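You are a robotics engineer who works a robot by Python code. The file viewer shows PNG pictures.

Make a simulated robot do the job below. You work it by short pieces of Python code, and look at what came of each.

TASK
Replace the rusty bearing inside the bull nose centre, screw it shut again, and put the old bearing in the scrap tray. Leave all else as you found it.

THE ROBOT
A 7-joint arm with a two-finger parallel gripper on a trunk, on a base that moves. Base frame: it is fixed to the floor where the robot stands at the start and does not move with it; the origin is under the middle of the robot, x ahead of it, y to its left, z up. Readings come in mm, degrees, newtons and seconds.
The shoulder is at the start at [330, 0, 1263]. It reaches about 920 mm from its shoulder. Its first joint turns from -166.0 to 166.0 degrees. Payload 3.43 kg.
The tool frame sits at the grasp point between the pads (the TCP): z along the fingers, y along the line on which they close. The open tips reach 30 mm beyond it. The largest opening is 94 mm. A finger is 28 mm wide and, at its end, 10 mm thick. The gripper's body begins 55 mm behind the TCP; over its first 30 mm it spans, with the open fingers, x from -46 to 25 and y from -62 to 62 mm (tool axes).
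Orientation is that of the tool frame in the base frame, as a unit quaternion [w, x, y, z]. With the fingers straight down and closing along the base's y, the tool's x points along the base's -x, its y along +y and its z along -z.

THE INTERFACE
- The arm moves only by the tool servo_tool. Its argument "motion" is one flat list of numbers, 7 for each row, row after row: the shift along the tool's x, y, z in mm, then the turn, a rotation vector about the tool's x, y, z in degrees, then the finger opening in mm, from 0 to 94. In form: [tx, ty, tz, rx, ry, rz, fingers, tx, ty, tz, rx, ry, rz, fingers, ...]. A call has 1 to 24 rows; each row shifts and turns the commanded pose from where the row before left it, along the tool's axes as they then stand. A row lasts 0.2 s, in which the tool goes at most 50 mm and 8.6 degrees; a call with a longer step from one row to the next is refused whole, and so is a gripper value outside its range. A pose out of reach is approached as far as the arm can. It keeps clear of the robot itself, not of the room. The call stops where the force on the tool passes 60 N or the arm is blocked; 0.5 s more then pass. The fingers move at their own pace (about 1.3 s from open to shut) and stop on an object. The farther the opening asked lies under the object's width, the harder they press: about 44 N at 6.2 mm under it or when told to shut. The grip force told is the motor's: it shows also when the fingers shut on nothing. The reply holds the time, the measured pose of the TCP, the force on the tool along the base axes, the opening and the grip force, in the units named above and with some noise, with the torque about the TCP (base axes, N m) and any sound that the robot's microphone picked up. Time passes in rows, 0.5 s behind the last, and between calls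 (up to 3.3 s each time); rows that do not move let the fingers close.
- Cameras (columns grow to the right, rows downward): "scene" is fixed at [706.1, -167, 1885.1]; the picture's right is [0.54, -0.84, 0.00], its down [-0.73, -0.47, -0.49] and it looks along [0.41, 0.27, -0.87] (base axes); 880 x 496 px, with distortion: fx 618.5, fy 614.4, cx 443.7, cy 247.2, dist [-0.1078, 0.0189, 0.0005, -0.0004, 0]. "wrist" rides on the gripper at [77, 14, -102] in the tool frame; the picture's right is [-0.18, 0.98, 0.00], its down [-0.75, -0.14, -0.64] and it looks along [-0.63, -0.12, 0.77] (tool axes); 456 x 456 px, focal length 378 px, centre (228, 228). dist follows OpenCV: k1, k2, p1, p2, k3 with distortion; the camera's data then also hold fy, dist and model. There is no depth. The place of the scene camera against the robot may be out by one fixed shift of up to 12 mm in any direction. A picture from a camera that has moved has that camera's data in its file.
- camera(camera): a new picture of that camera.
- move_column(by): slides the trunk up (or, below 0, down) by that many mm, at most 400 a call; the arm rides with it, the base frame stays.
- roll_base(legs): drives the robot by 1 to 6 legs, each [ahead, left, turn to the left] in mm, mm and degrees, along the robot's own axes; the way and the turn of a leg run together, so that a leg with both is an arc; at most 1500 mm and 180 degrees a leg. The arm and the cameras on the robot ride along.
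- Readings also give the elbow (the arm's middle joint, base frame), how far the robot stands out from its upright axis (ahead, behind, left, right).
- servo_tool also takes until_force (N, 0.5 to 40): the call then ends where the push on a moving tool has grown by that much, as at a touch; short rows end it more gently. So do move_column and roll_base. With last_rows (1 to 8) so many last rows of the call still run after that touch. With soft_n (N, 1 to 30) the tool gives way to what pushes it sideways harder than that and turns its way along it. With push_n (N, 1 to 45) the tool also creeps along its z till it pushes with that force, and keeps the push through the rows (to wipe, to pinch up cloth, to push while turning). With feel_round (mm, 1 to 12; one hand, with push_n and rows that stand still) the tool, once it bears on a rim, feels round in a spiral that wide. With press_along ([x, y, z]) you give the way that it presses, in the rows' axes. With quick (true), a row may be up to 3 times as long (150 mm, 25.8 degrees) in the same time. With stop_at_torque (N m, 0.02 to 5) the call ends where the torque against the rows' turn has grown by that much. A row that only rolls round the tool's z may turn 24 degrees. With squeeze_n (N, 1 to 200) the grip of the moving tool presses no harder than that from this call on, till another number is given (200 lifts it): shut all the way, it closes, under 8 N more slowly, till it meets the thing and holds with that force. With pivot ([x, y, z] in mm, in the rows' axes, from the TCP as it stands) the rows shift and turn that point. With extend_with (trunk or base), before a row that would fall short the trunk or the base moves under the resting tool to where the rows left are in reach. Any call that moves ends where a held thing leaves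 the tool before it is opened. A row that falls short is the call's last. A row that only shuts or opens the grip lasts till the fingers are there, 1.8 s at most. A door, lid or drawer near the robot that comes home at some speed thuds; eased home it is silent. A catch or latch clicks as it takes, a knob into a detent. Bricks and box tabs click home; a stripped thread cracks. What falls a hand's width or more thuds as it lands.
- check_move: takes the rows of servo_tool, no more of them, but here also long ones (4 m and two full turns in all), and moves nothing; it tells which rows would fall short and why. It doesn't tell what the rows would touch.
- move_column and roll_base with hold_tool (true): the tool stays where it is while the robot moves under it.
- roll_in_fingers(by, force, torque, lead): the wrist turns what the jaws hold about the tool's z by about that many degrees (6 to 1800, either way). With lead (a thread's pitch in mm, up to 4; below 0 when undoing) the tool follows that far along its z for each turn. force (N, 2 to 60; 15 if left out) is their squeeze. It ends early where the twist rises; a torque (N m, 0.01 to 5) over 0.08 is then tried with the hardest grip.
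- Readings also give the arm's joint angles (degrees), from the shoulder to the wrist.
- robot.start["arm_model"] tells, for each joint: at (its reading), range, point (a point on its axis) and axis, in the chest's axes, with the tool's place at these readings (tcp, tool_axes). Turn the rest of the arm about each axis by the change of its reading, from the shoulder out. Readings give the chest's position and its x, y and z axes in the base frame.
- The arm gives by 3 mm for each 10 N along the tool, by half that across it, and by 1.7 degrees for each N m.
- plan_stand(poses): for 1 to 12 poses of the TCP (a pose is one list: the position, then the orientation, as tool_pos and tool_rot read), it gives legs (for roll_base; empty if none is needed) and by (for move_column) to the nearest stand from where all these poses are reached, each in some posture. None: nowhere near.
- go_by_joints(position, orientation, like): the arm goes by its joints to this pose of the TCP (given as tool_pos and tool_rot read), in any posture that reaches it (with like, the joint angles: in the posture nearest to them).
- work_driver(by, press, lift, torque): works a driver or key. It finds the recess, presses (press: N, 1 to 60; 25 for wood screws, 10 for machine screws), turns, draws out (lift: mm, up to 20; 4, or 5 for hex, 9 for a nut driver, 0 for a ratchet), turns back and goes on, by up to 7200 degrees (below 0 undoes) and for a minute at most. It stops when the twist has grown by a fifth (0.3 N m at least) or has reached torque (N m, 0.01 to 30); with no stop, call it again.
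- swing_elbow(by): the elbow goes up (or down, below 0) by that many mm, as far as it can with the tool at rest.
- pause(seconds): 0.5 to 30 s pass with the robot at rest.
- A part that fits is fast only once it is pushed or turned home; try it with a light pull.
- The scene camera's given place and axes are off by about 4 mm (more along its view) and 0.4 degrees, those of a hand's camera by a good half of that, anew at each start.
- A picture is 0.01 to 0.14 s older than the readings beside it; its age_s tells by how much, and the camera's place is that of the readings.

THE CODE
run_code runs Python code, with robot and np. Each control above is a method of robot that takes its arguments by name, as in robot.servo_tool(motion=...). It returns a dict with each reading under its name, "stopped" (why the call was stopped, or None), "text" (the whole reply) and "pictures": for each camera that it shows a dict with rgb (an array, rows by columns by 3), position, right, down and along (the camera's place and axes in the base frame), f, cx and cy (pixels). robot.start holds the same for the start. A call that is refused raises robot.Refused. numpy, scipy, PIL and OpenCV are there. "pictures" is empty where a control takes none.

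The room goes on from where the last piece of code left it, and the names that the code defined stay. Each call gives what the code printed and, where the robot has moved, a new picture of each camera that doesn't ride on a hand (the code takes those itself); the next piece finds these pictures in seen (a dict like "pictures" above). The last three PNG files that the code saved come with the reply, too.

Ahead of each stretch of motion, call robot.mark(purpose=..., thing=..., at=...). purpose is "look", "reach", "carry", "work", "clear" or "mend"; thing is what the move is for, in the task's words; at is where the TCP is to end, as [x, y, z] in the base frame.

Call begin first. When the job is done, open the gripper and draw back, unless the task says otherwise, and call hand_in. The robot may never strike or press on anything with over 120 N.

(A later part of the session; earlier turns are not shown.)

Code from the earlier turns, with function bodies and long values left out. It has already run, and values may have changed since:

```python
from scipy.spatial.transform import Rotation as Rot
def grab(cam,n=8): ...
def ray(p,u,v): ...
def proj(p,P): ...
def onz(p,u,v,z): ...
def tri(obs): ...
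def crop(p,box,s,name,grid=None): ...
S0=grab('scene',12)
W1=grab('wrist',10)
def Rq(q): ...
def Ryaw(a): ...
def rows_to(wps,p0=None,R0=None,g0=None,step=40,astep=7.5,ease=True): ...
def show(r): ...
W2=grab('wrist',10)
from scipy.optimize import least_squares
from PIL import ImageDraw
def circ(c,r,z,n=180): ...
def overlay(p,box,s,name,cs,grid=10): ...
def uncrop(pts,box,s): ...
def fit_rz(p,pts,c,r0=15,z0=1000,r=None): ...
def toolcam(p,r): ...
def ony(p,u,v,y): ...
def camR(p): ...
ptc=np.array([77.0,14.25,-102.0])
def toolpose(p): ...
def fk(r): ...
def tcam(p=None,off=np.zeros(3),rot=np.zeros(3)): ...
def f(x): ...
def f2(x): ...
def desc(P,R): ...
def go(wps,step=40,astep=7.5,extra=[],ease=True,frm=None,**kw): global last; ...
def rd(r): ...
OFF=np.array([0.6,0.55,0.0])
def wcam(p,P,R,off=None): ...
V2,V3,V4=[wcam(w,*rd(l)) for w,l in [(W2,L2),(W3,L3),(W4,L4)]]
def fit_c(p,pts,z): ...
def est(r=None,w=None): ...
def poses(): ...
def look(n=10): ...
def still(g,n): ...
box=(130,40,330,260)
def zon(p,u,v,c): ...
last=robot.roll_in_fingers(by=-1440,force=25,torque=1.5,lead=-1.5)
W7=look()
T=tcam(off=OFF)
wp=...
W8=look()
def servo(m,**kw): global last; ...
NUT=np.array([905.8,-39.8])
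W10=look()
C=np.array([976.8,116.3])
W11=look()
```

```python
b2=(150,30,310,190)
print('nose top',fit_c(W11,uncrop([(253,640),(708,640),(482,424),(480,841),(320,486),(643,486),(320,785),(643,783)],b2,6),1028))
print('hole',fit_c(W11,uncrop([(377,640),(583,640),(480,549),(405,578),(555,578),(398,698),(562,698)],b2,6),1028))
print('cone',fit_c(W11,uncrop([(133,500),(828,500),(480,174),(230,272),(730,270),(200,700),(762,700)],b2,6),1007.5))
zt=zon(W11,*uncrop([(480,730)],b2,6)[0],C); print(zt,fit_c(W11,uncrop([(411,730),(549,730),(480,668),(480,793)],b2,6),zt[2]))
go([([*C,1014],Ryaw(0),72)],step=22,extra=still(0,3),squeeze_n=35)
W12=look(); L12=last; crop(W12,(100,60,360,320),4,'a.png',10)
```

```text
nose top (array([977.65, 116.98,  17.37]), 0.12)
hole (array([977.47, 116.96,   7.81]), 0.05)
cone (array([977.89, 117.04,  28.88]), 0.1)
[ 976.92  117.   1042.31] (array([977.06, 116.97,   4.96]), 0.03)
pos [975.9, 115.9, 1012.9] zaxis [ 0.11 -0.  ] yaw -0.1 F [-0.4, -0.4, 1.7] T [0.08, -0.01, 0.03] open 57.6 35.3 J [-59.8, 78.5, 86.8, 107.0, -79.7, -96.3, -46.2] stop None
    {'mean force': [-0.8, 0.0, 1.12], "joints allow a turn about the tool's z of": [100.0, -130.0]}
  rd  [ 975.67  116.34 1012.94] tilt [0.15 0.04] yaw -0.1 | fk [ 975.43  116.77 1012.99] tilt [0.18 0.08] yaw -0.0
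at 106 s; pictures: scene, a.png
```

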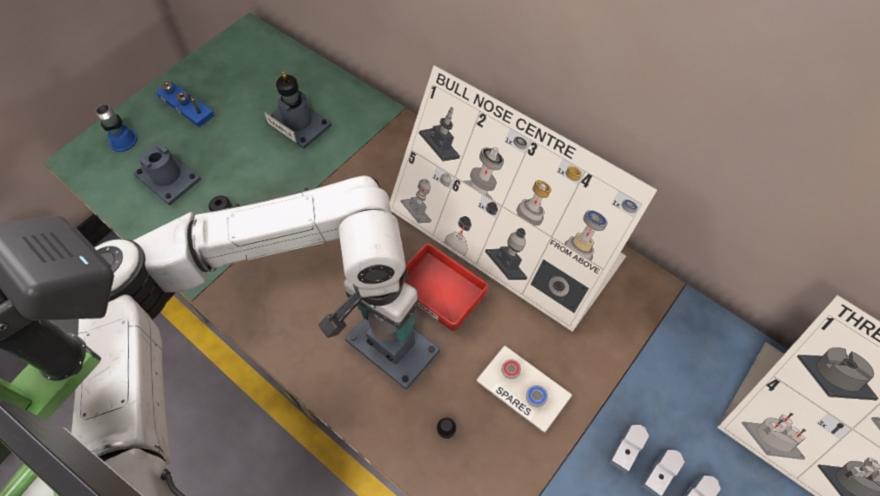

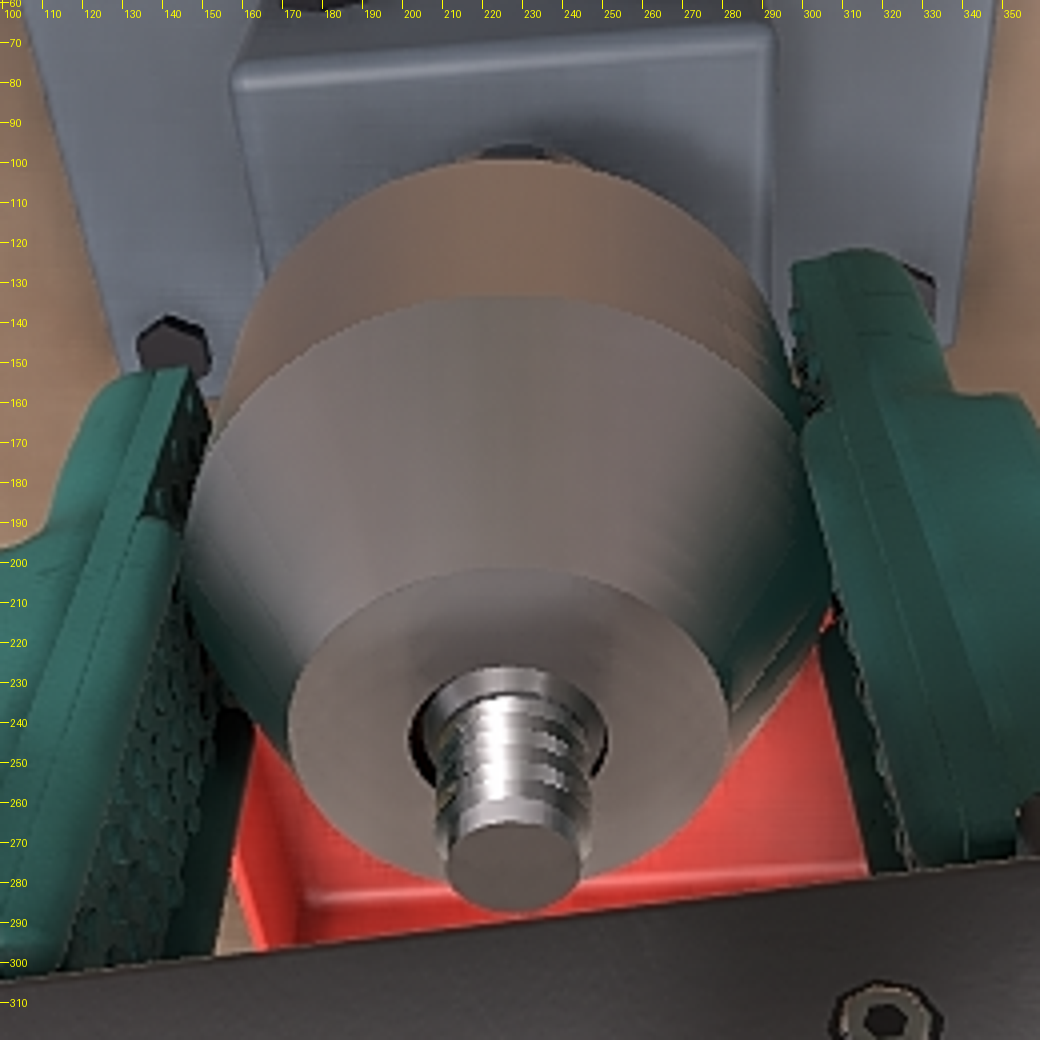

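```python
NOSE=np.array([950,285.])
robot.mark(purpose='carry',thing='bull nose',at=[950,285,914])
servo([0,0,-3,0,0,0,0]*2+[0,0,-5,0,0,0,0]*15,until_force=25)
W13=look(); L13=last; crop(W13,(0,0,456,456),2,'a.png',20)
```

```text
pos [975.5, 116.2, 1095.2] zaxis [ 0.11 -0.  ] yaw -0.1 F [0.0, -0.8, -4.6] T [0.01, 0.01, 0.01] open 57.6 35.1 J [-57.9, 82.5, 77.0, 106.8, -86.3, -104.5, -47.4] stop None
    {"joints allow a turn about the tool's z of": [30.0, -120.0]}
  rd  [ 975.68  116.53 1094.93] tilt [0.12 0.02] yaw -0.1 | fk [ 975.85  116.86 1094.65] tilt [0.12 0.03] yaw -0.1
at 110 s; pictures: scene, a.png
```

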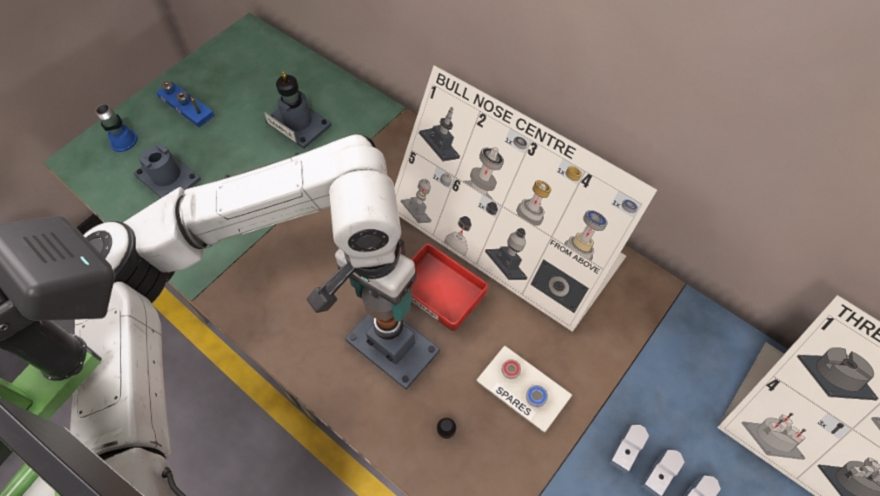

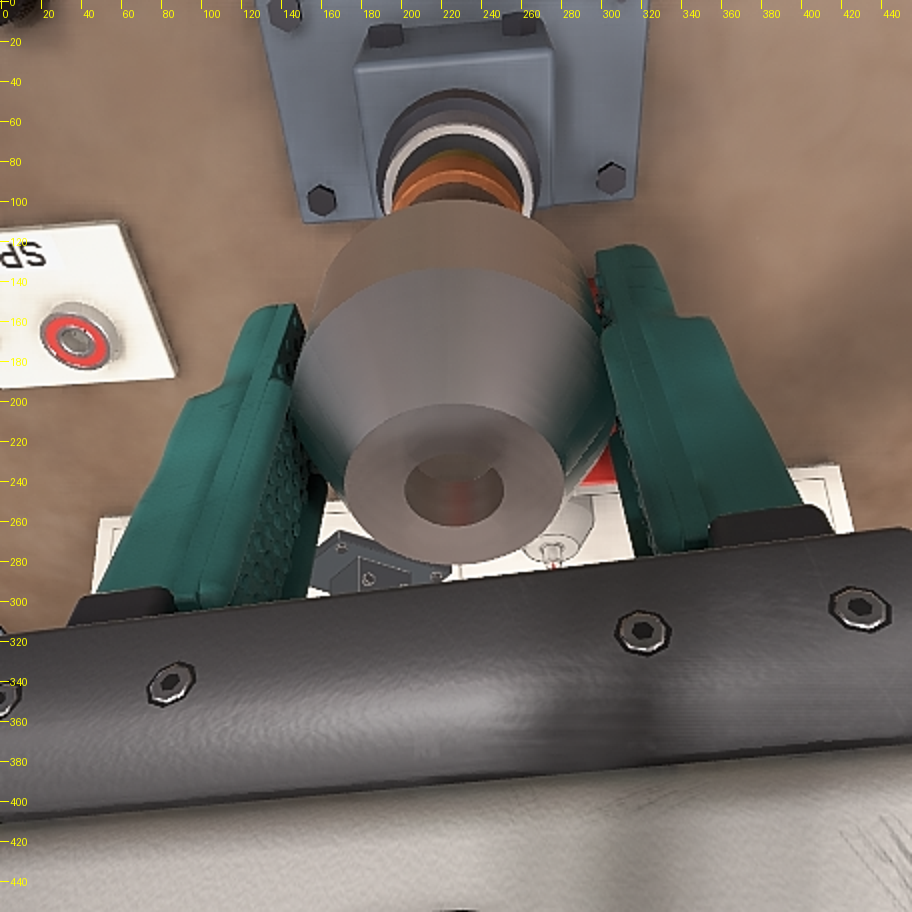

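```python
wp=[([972,170,1097],Ryaw(3),0),([958,255,1060],Ryaw(11),0),([*NOSE,990],Ryaw(15),0),([*NOSE,924],Ryaw(15),0)]
print(robot.check_move(motion=rows_to(wp))['text'])
go(wp,step=30)
servo([0,0,3,0,0,0,0]*2+[0,0,1.2,0,0,0,0]*10,until_force=5)
L14=last
W14=look(); crop(W14,(0,0,456,456),2,'a.png',20)
S2=grab('scene',12); crop(S2,(345,280,435,370),10,'b.png',10)
```

```text
every row is in reach
pos [950.1, 283.7, 924.0] zaxis [-0.34 -0.04] yaw 14.9 F [-0.5, 0.5, -5.2] T [-0.01, -0.01, 0.08] open 57.6 34.9 J [-80.5, 71.6, 93.3, 98.4, -71.5, -89.8, -33.4] stop None
    {"joints allow a turn about the tool's z of": [160.0, -150.0]}
  rd  [949.78 284.45 924.04] tilt [-0.32 -0.07] yaw 15.0 | fk [949.46 285.2  924.07] tilt [-0.29 -0.1 ] yaw 15.0
pos [950.1, 284.0, 912.2] zaxis [-0.34 -0.04] yaw 14.9 F [-0.1, -0.2, -4.5] T [0.0, 0.01, -0.02] open 57.6 35.4 J [-80.5, 70.7, 93.9, 97.8, -70.5, -89.2, -32.9] stop stopped in row 10: the force on the tool changed by as much as was asked; the commanded pose now lies on the row's line, as far along as the tool got
    {"joints allow a turn about the tool's z of": [170.0, -150.0], 'stopped in row 10': "the force on the tool changed by as much as was asked; the commanded pose now lies on the row's line, as far along as the tool got"}
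  rd  [949.87 284.54 913.05] tilt [-0.32 -0.05] yaw 14.9 | fk [949.64 285.08 913.91] tilt [-0.3  -0.07] yaw 14.8
at 115 s; pictures: scene, a.png, b.png
```

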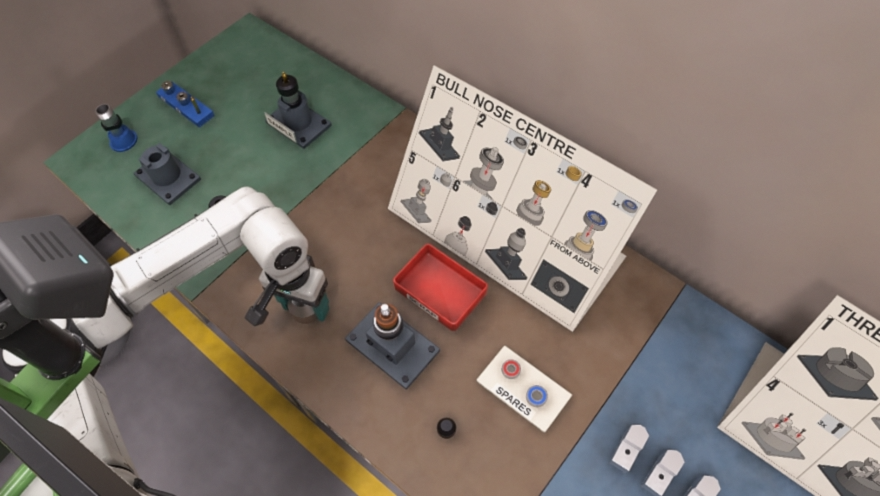

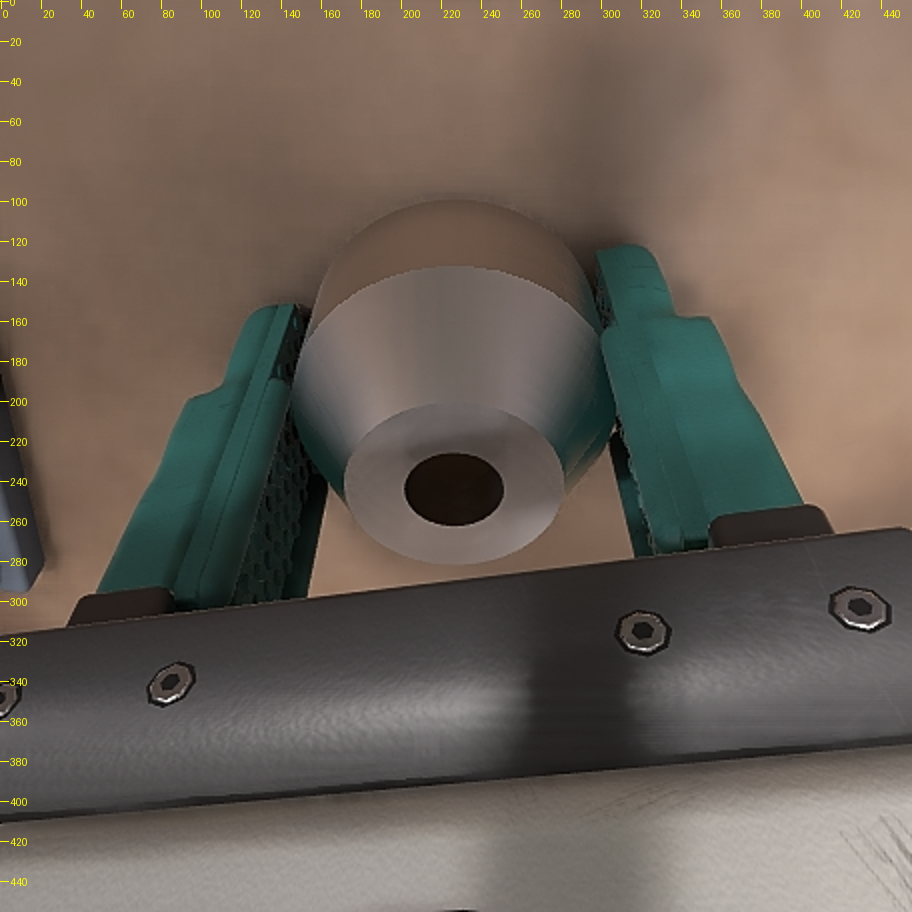

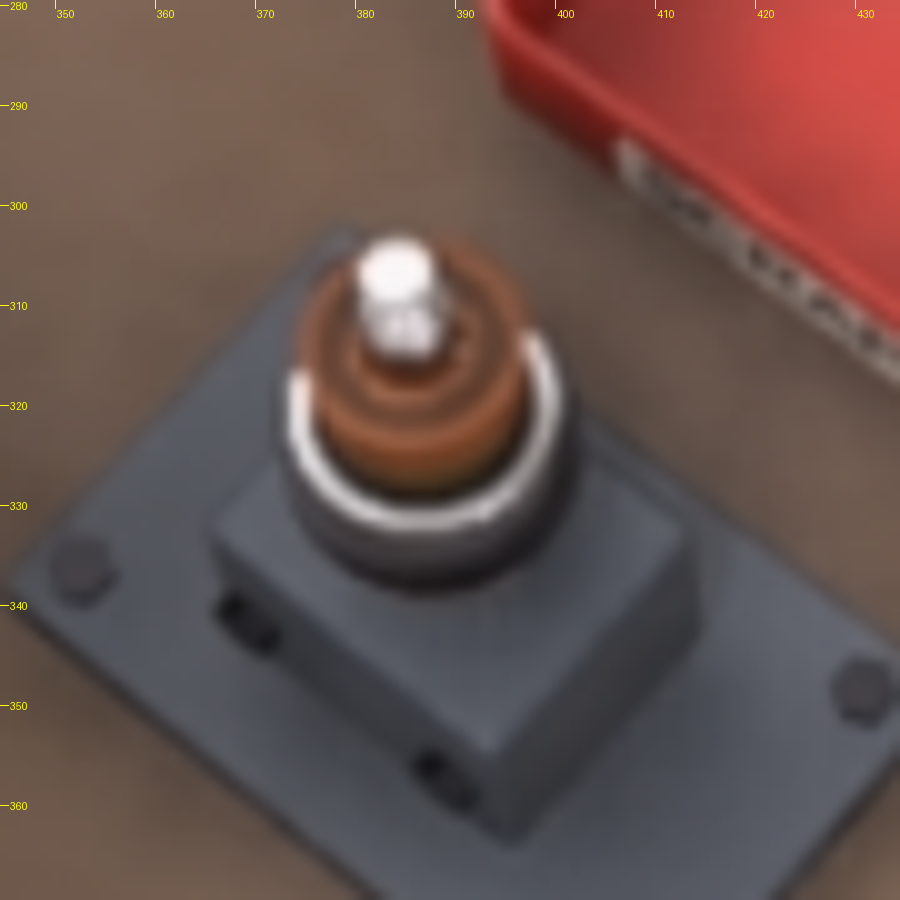

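```python
NOSE=np.array([949.8,284.5])
robot.mark(purpose='clear',thing='bull nose',at=[949.8,284.5,913])
servo([0,0,0,0,0,0,76])
W15=look(); L15=last
robot.mark(purpose='reach',thing='rusty bearing',at=[976.8,116.5,1040])
C=np.array([976.8,116.5])
go([([*NOSE,985],Ryaw(15),76),([956,250,1055],Ryaw(10),56),([968,175,1090],Ryaw(4),56),([*C,1085],Ryaw(0),56)],step=35)
W16=look(); L16=last; crop(W16,(0,0,456,456),2,'a.png',20); crop(W16,(170,40,290,170),8,'b.png',10)
```

```text
pos [948.6, 283.3, 912.9] zaxis [-0.34 -0.04] yaw 14.9 F [0.2, -1.2, -0.1] T [0.0, 0.02, -0.03] open 76.4 0.0 J [-80.6, 70.6, 94.0, 97.9, -70.4, -89.2, -33.0] stop None
    {'mean force': [0.62, 0.28, -1.03], "joints allow a turn about the tool's z of": [170.0, -150.0]}
  rd  [948.65 284.01 912.99] tilt [-0.34 -0.05] yaw 14.9 | fk [948.71 284.72 913.09] tilt [-0.34 -0.06] yaw 14.9
pos [977.5, 117.4, 1086.6] zaxis [0.34 0.  ] yaw 0.3 F [-0.1, 0.4, 0.1] T [-0.02, 0.02, 0.0] open 55.6 0.0 J [-58.5, 82.3, 78.8, 106.9, -85.5, -102.7, -47.4] stop None
    {"joints allow a turn about the tool's z of": [10.0, -120.0]}
  rd  [ 977.23  117.78 1086.13] tilt [0.33 0.01] yaw 0.4 | fk [ 976.97  118.15 1085.67] tilt [0.32 0.02] yaw 0.4
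at 118 s; pictures: scene, a.png, b.png
```

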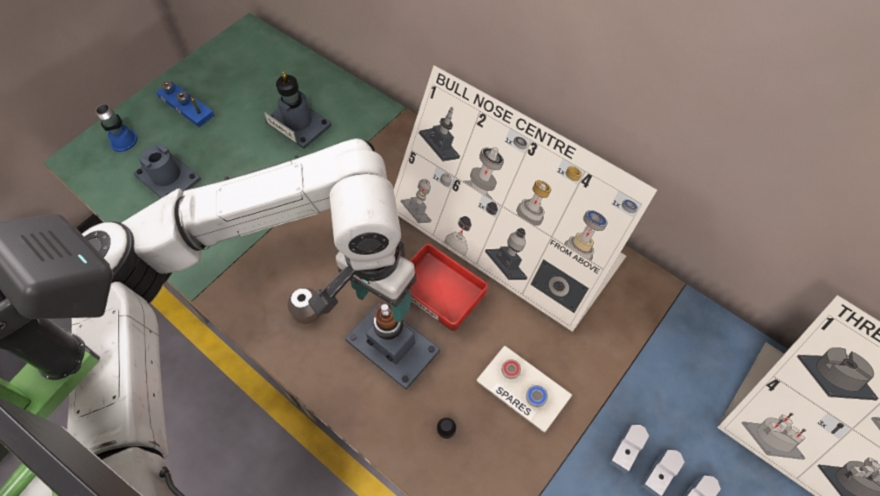

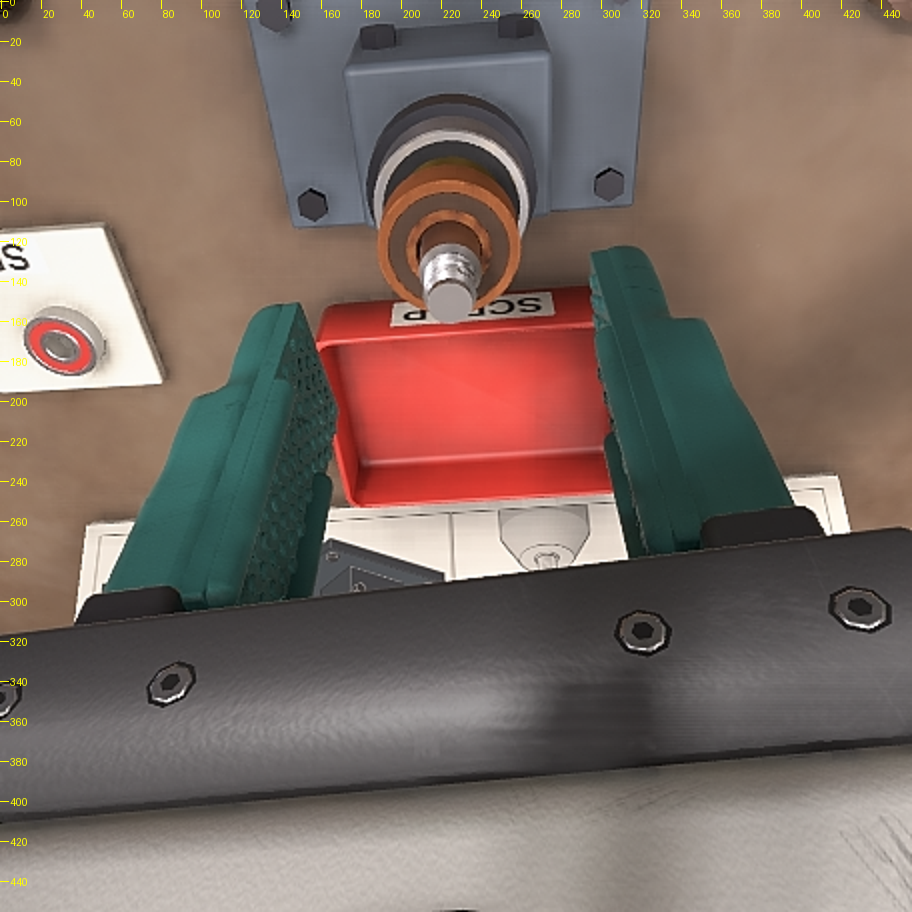

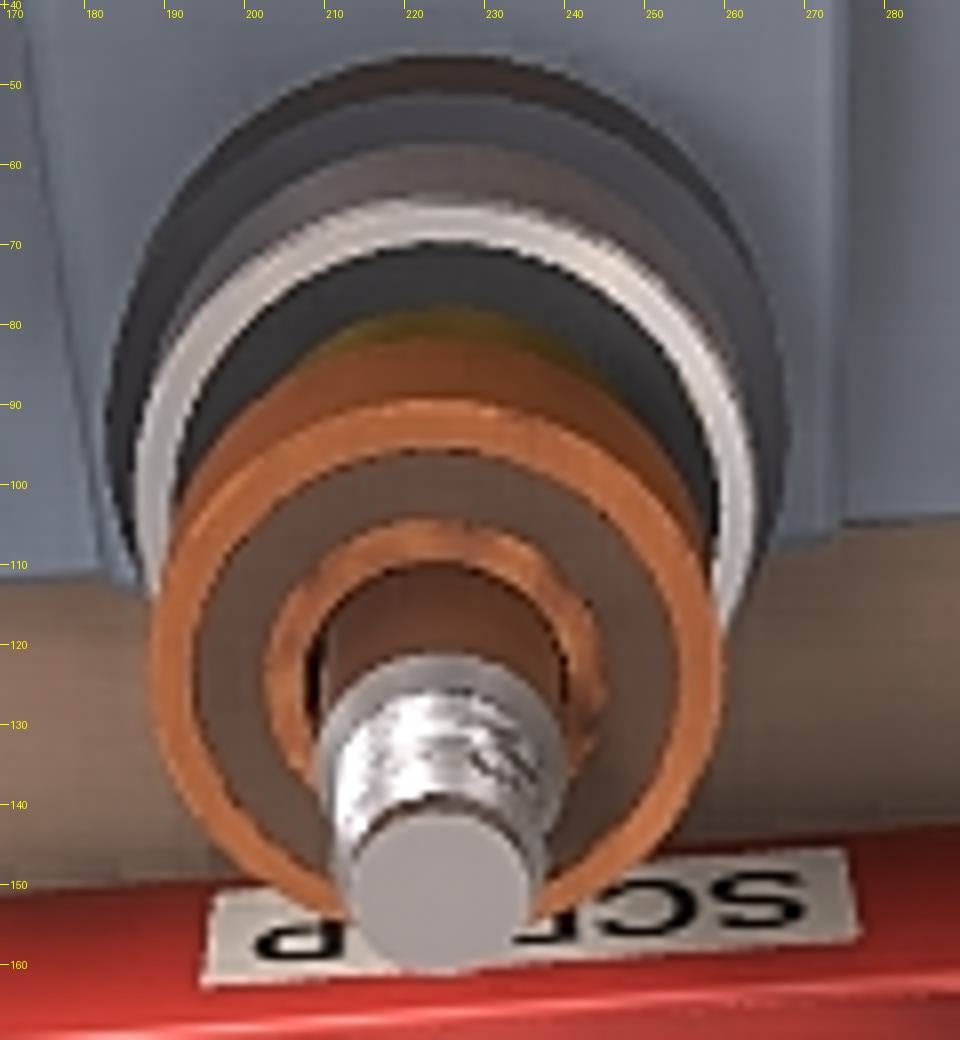

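```python
b3=(170,40,290,170)
st=onz(W16,*uncrop([(438,892)],b3,8)[0],1042.3); print('stud top',st)
c=st[:2]
print('rusty OD',fit_rz(W16,uncrop([(149,680),(724,680),(442,396),(235,478),(645,480),(240,862),(635,862)],b3,8),c))
print('rusty ID',fit_rz(W16,uncrop([(304,680),(570,680),(440,560)],b3,8),c))
print('rusty bottom',fit_rz(W16,uncrop([(445,335)],b3,8),c,r=17.5)[0])
print('lower OD',fit_rz(W16,uncrop([(135,500),(757,500),(448,200),(228,290),(668,290)],b3,8),c))
print('collar',fit_rz(W16,uncrop([(105,430),(792,430),(450,92)],b3,8),c))
print('shaft shoulder',fit_rz(W16,uncrop([(312,770),(565,770),(440,651)],b3,8),c))
crop(W1,(240,145,330,195),12,'a.png',10)
crop(W16,(0,140,70,200),12,'b.png',10)
crop(W2,(20,160,90,220),12,'c.png',10)
```

```text
stud top [ 976.92073997  116.72385106 1042.3       ]
rusty OD (array([1016.62,   17.24]), array([ 0.3 , -0.17,  0.04, -0.03, -0.06,  0.14, -0.21]))
rusty ID (array([1017.38,    7.99]), array([ 0.19, -0.2 ,  0.01]))
rusty bottom [1007.37   15.  ]
lower OD (array([992.42,  20.58]), array([-0.25,  0.26,  0.03, -0.32,  0.27]))
collar (array([980.71,  23.74]), array([-0.38,  0.39, -0.01]))
shaft shoulder (array([1028.11,    7.25]), array([ 0.05, -0.05,  0.  ]))
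at 118 s; pictures: a.png, b.png, c.png
```

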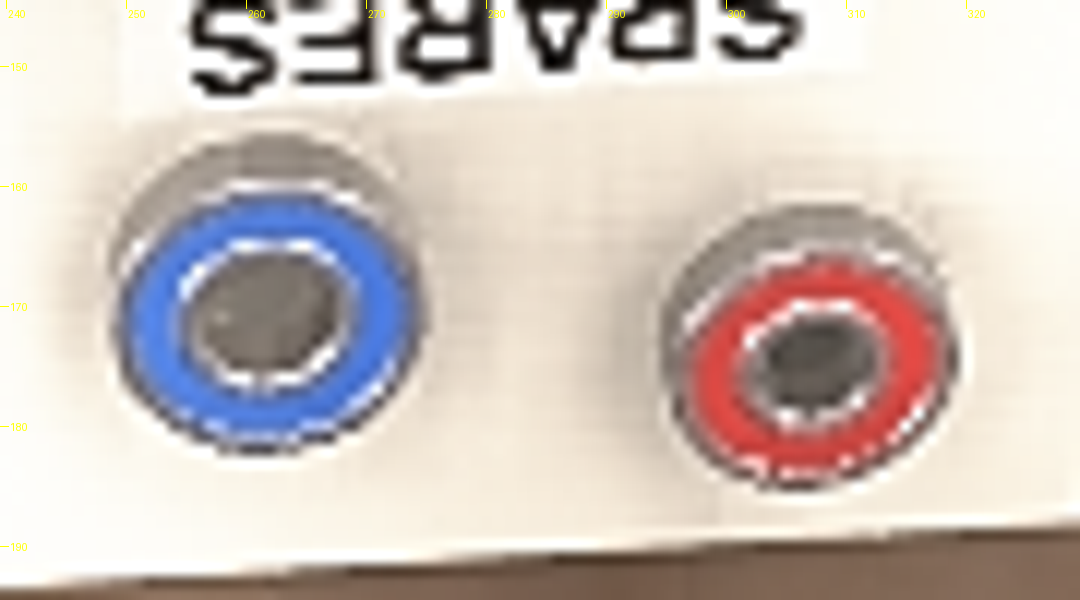

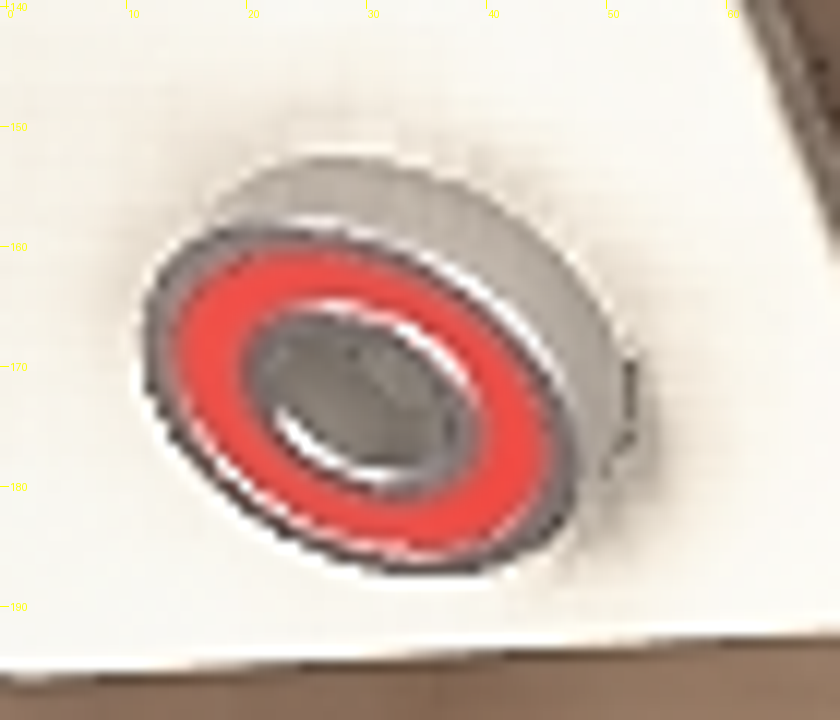

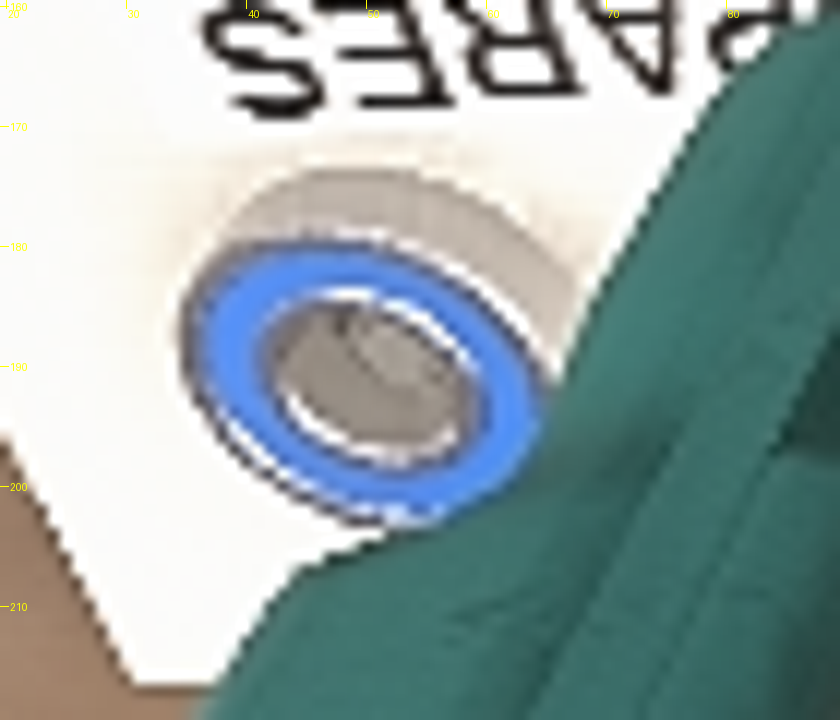

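```python
print('blue',fit_c(W1,uncrop([(109,320),(429,305),(270,178),(255,456),(150,420),(385,410)],(240,145,330,195),12),895))
print('red',fit_c(W16,uncrop([(141,350),(270,217),(583,470),(450,576),(230,490),(470,280)],(0,140,70,200),12),894))
go([([*C,1037],Ryaw(0),48)],step=18,extra=still(0,3),squeeze_n=25)
W17=look(); L17=last; crop(W17,(130,60,330,280),5,'a.png',10)
```

```text
blue (array([1028.6 , -136.3 ,   17.65]), 0.14)
red (array([1047.04,  -76.06,   15.65]), 0.26)
pos [977.7, 115.4, 1035.4] zaxis [0.   0.11] yaw -0.2 F [-0.2, 0.6, 0.8] T [0.0, 0.03, 0.01] open 33.6 25.6 J [-59.3, 81.3, 86.0, 106.7, -82.7, -96.4, -46.6] stop None
    {'mean force': [0.03, 0.15, -0.06], "joints allow a turn about the tool's z of": [40.0, -130.0]}
  rd  [ 977.58  116.12 1035.33] tilt [-0.01  0.12] yaw -0.1 | fk [ 977.45  116.83 1035.25] tilt [-0.02  0.12] yaw -0.0
at 121 s; pictures: scene, a.png
```

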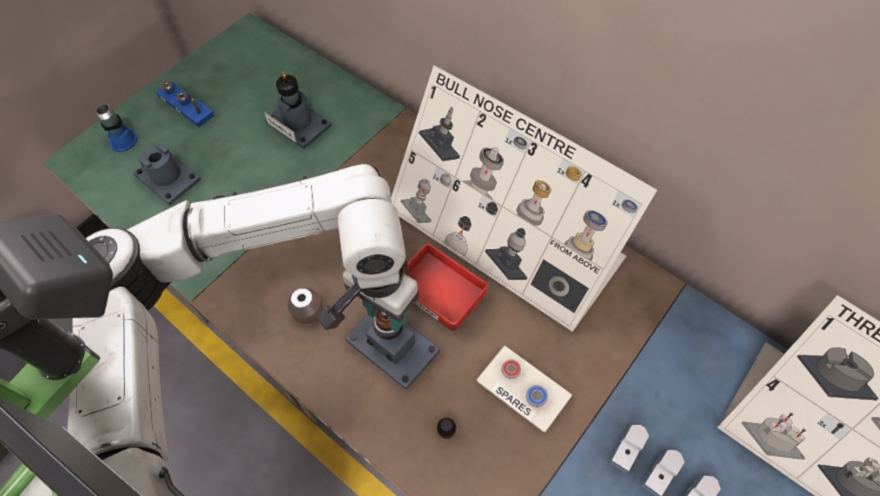

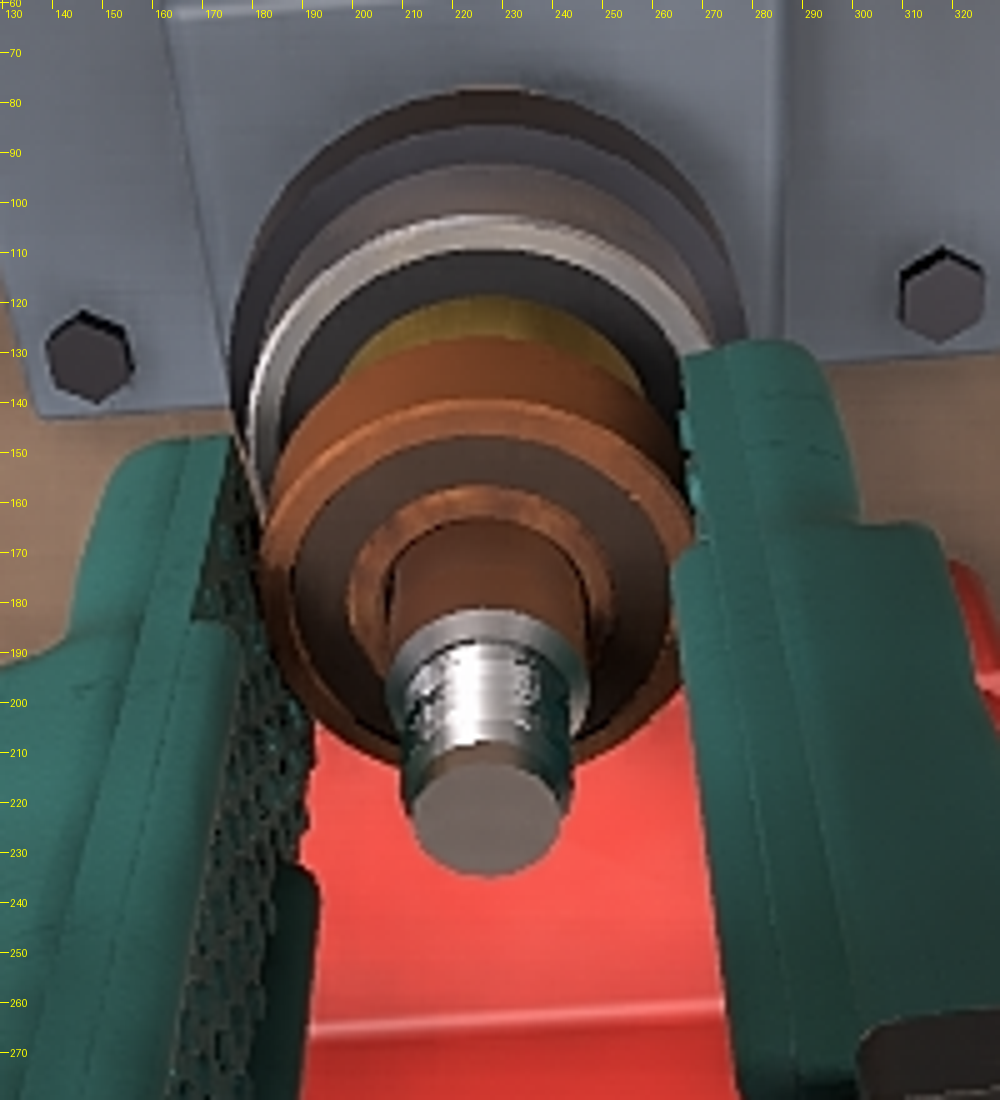

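```python
robot.mark(purpose='carry',thing='rusty bearing',at=[1100,85,914])
servo([0,0,-3,0,0,0,0]*2+[0,0,-5,0,0,0,0]*9,until_force=20)
W18=look(); L18=last; crop(W18,(130,30,330,250),4,'a.png',10)
print('sheet',onz(W16,43,261,881),onz(W16,419,237,881))
print('tray rim',[tri([(V2,*a),(W11,*b)]) for a,b in [((212,196),(161,175)),((341,188),(322,161)),((219,259),(179,253)),((335,251),(317,244))]])
print([onz(W11,u,v,911).round(0) for u,v in [(161,175),(322,161),(179,253),(317,244)]])
S3=grab('scene',10)
# scene camera correction from known points
kp=[((936.8,61.8,893),(404.8,378.3)),((1003.8,54.4,893),(431,348.6)),((949.5,178.2,893),(352.7,336.5)),((976.8,116.4,1053.3),(383.4,303.4)),((1027.5,-135.5,895),(536.6,394.6))]
def scam(S,x):
    q=dict(S); R=Rot.from_rotvec(x[3:],degrees=True); q['position']=S['position']+x[:3]
    for k in ['right','down','along']: q[k]=R.apply(S[k])
    return q
sx=least_squares(lambda x:np.concatenate([proj(scam(S0,x),P)[0]-uv for P,uv in kp]+[x[:3]/8*.4,x[3:]/.4*.4]),np.zeros(6)); print(sx.x,sx.fun.round(1))
Sc=scam(S3,sx.x)
P,R=rd(last); bx=(290,210,460,360); im=crop(Sc,bx,7,'b.png',10); d=ImageDraw.Draw(im)
for z,col in [(-55,'red'),(-85,'lime')]:
    pts=proj(Sc,P+R.apply([[25,-62,z],[25,62,z],[-46,62,z],[-46,-62,z],[25,-62,z]]))
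    d.line([((u-bx[0]+.5)*7,(v-bx[1]+.5)*7) for u,v in pts],fill=col)
u,v=proj(Sc,P+R.apply(ptc))[0]; x,y=(u-bx[0]+.5)*7,(v-bx[1]+.5)*7; d.ellipse([x-4,y-4,x+4,y+4],fill='cyan'); im.save('b.png')
```

```text
pos [976.4, 115.9, 1085.9] zaxis [0.   0.11] yaw -0.1 F [-0.1, -0.4, -0.1] T [0.01, 0.01, 0.01] open 33.6 26.0 J [-58.2, 82.6, 78.8, 106.8, -85.9, -102.8, -47.2] stop None
    {"joints allow a turn about the tool's z of": [10.0, -120.0]}
  rd  [ 976.31  115.44 1086.91] tilt [0.05 0.09] yaw -0.1 | fk [ 976.21  114.98 1087.92] tilt [0.1  0.07] yaw -0.1
sheet [1164.93897953 -130.44096138  881.        ] [1203.49373967  288.7573516   881.        ]
tray rim [(array([1064.4,   39.7,  899.4]), [0.8, 0.8]), (array([1077.4,  179.7,  900.5]), [0.7, 0.7]), (array([1165.9,   27.3,  893.7]), [0.3, 0.3]), (array([1182.9,  174.2,  890.2]), [1.1, 1.1])]
[array([1059.,   43.,  911.]), array([1071.,  178.,  911.]), array([1151.,   33.,  911.]), array([1164.,  171.,  911.])]
[ 1.73870244  4.92139294 -2.62319442  0.24397896 -0.20923566 -0.31574637] [ 0.1 -0.2 -0.1 -0.3  0.1  0.1 -0.1  0.1 -0.1  0.3  0.1  0.2 -0.1  0.2
 -0.2 -0.3]
at 124 s; pictures: scene, a.png, b.png
```

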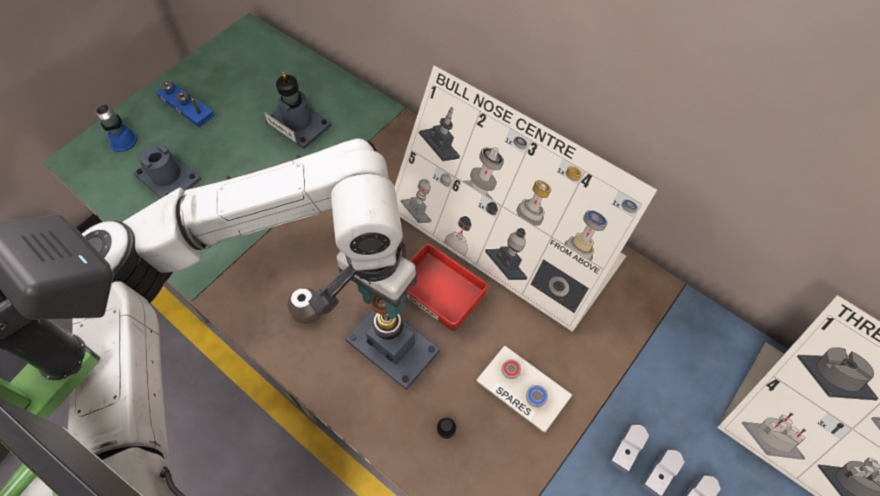

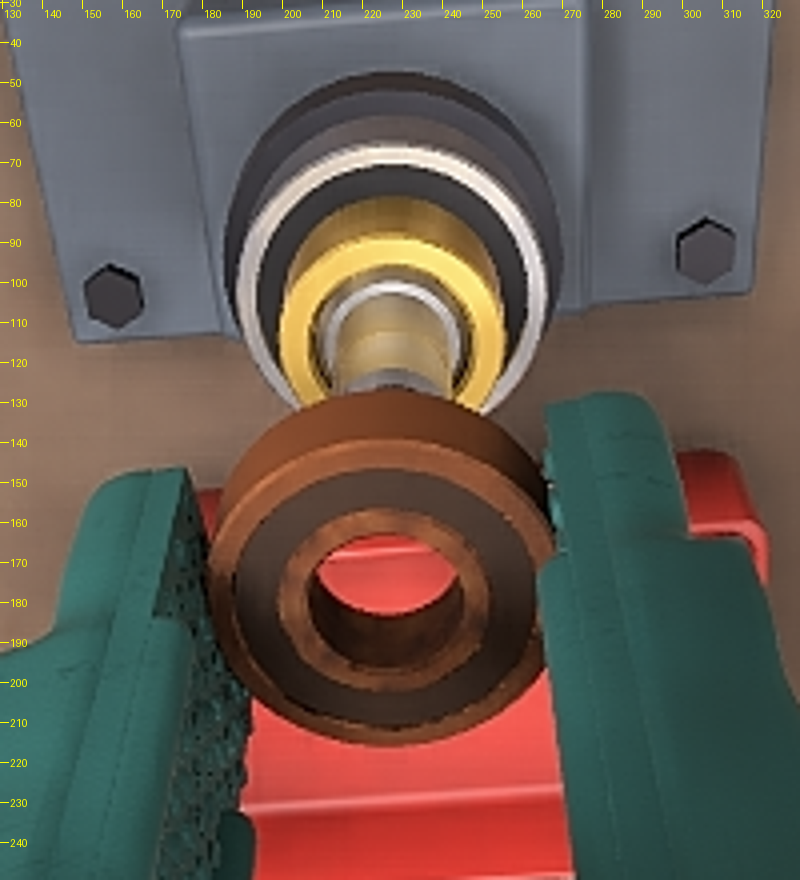

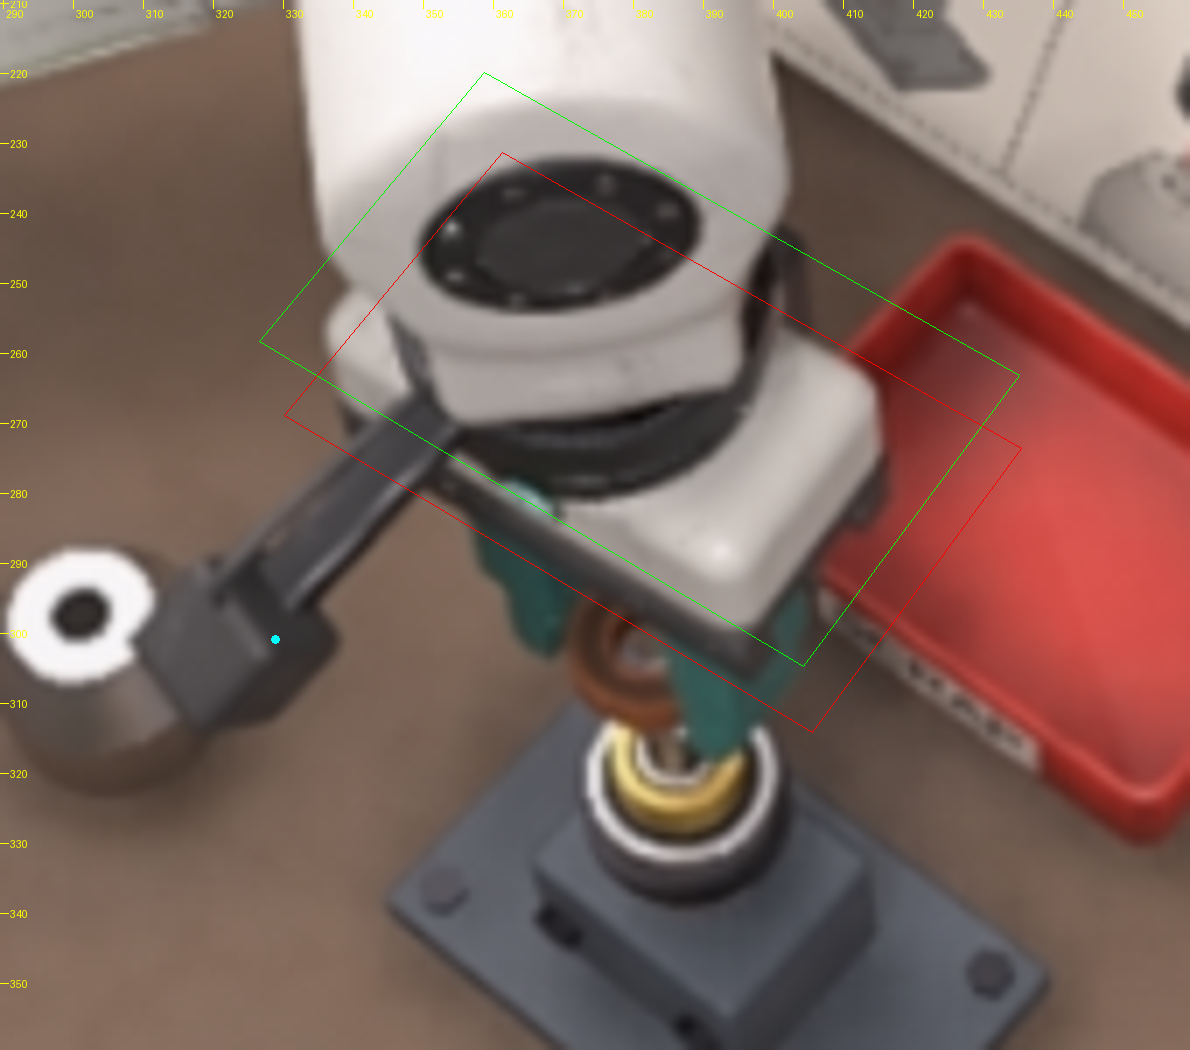

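```python
TR=np.array([1108,88.])
wp=[([1030,105,1088],Ryaw(14),0),([1092,92,1050],Ryaw(28),0),([*TR,990],Ryaw(30),0),([*TR,924],Ryaw(30),0)]
print(robot.check_move(motion=rows_to(wp+[([*TR,908],Ryaw(30),0)]))['text'])
go(wp,step=30)
servo([0,0,3,0,0,0,0]*2+[0,0,1.2,0,0,0,0]*9,until_force=4)
W19=look(); L19=last; crop(W19,(0,0,456,456),2,'a.png',20)
```

```text
every row is in reach
pos [1110.0, 87.9, 923.5] zaxis [-0.22 -0.06] yaw 29.8 F [0.5, 0.2, -0.5] T [0.0, 0.02, -0.01] open 33.6 26.6 J [-41.3, 72.4, 86.5, 72.7, -72.2, -88.3, -61.0] stop None
    {"joints allow a turn about the tool's z of": [230.0, -130.0]}
  rd  [1109.37   87.86  924.1 ] tilt [-0.23  0.02] yaw 29.9 | fk [1108.73   87.82  924.7 ] tilt [-0.23  0.11] yaw 29.9
pos [1108.7, 88.7, 913.4] zaxis [-0.22 -0.06] yaw 29.8 F [0.0, -0.6, 1.8] T [-0.04, -0.02, 0.0] open 33.6 26.1 J [-41.3, 71.6, 86.7, 72.3, -71.5, -87.7, -60.6] stop stopped in row 8: the force on the tool changed by as much as was asked; the commanded pose now lies on the row's line, as far along as the tool got
    {"joints allow a turn about the tool's z of": [230.0, -130.0], 'stopped in row 8': "the force on the tool changed by as much as was asked; the commanded pose now lies on the row's line, as far along as the tool got"}
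  rd  [1108.5    88.37  914.73] tilt [-0.2   0.01] yaw 29.8 | fk [1108.3    88.05  916.05] tilt [-0.19  0.09] yaw 29.8
at 128 s; pictures: scene, a.png
```

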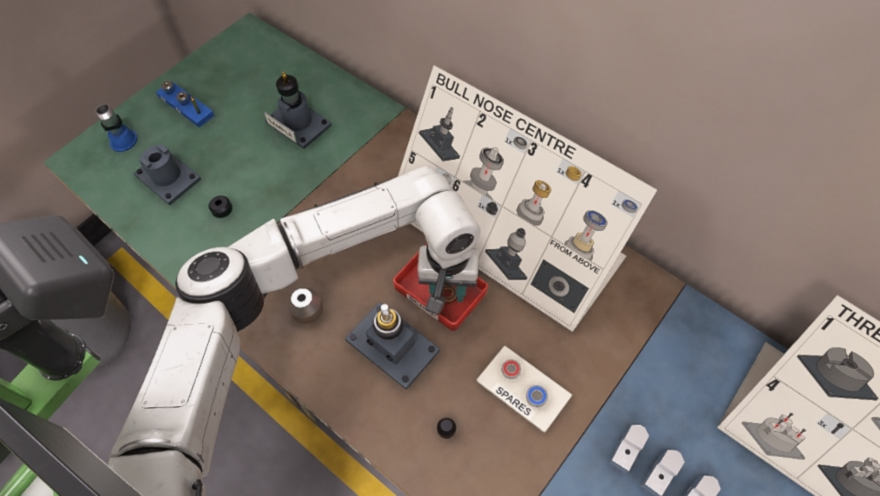

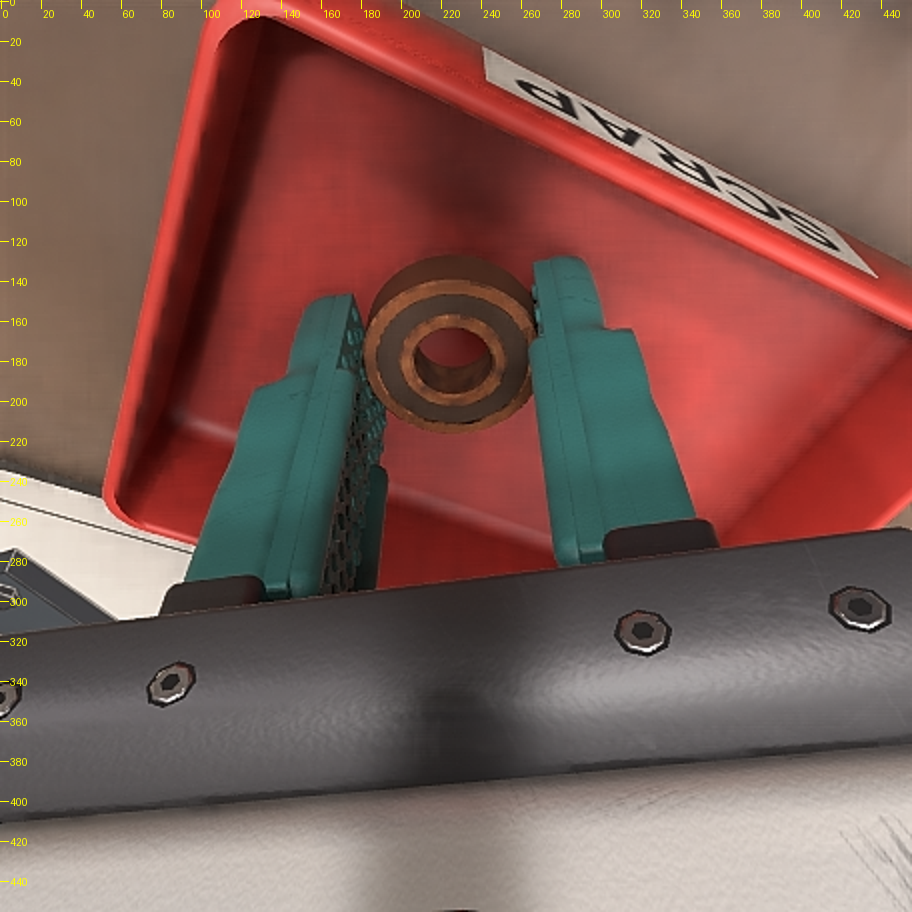

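```python
robot.mark(purpose='clear',thing='rusty bearing',at=[1108,88,914])
servo([0,0,-1,0,0,0,50])
BL=np.array([1027.5,-135.3])
robot.mark(purpose='reach',thing='new bearing (blue spare)',at=[1027.5,-135.3,916])
go([([*TR,965],Ryaw(30),50),([1095,45,995],Ryaw(28),50),([1045,-95,990],Ryaw(18),50),([*BL,950],Ryaw(15),50)],step=35)
print(last['elbow'])
W20=look(); L20=last; crop(W20,(0,0,456,456),2,'a.png',20); crop(W20,(170,70,290,190),8,'b.png',10)
```

```text
pos [1109.3, 88.2, 915.5] zaxis [-0.22 -0.06] yaw 29.8 F [0.1, 0.3, 0.1] T [0.0, 0.02, 0.04] open 49.8 0.0 J [-41.3, 71.6, 86.6, 72.3, -71.5, -87.7, -60.6] stop None
    {"joints allow a turn about the tool's z of": [230.0, -130.0]}
  rd  [1109.04   88.03  916.07] tilt [-0.17 -0.02] yaw 29.8 | fk [1108.77   87.87  916.64] tilt [-0.12  0.01] yaw 29.8
pos [1027.1, -135.2, 948.7] zaxis [0. 0.] yaw 15.3 F [0.2, 0.1, 0.3] T [0.0, 0.01, 0.0] open 49.8 0.1 J [-21.0, 72.6, 85.9, 84.1, -72.2, -92.1, -77.3] stop None
    {"joints allow a turn about the tool's z of": [250.0, -100.0]}
  rd  [1026.64 -135.7   949.19] tilt [ 0.04 -0.  ] yaw 15.3 | fk [1026.17 -136.19  949.68] tilt [ 0.08 -0.  ] yaw 15.2
[895.7, 168.1, 1156.3]
at 131 s; pictures: scene, a.png, b.png
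```

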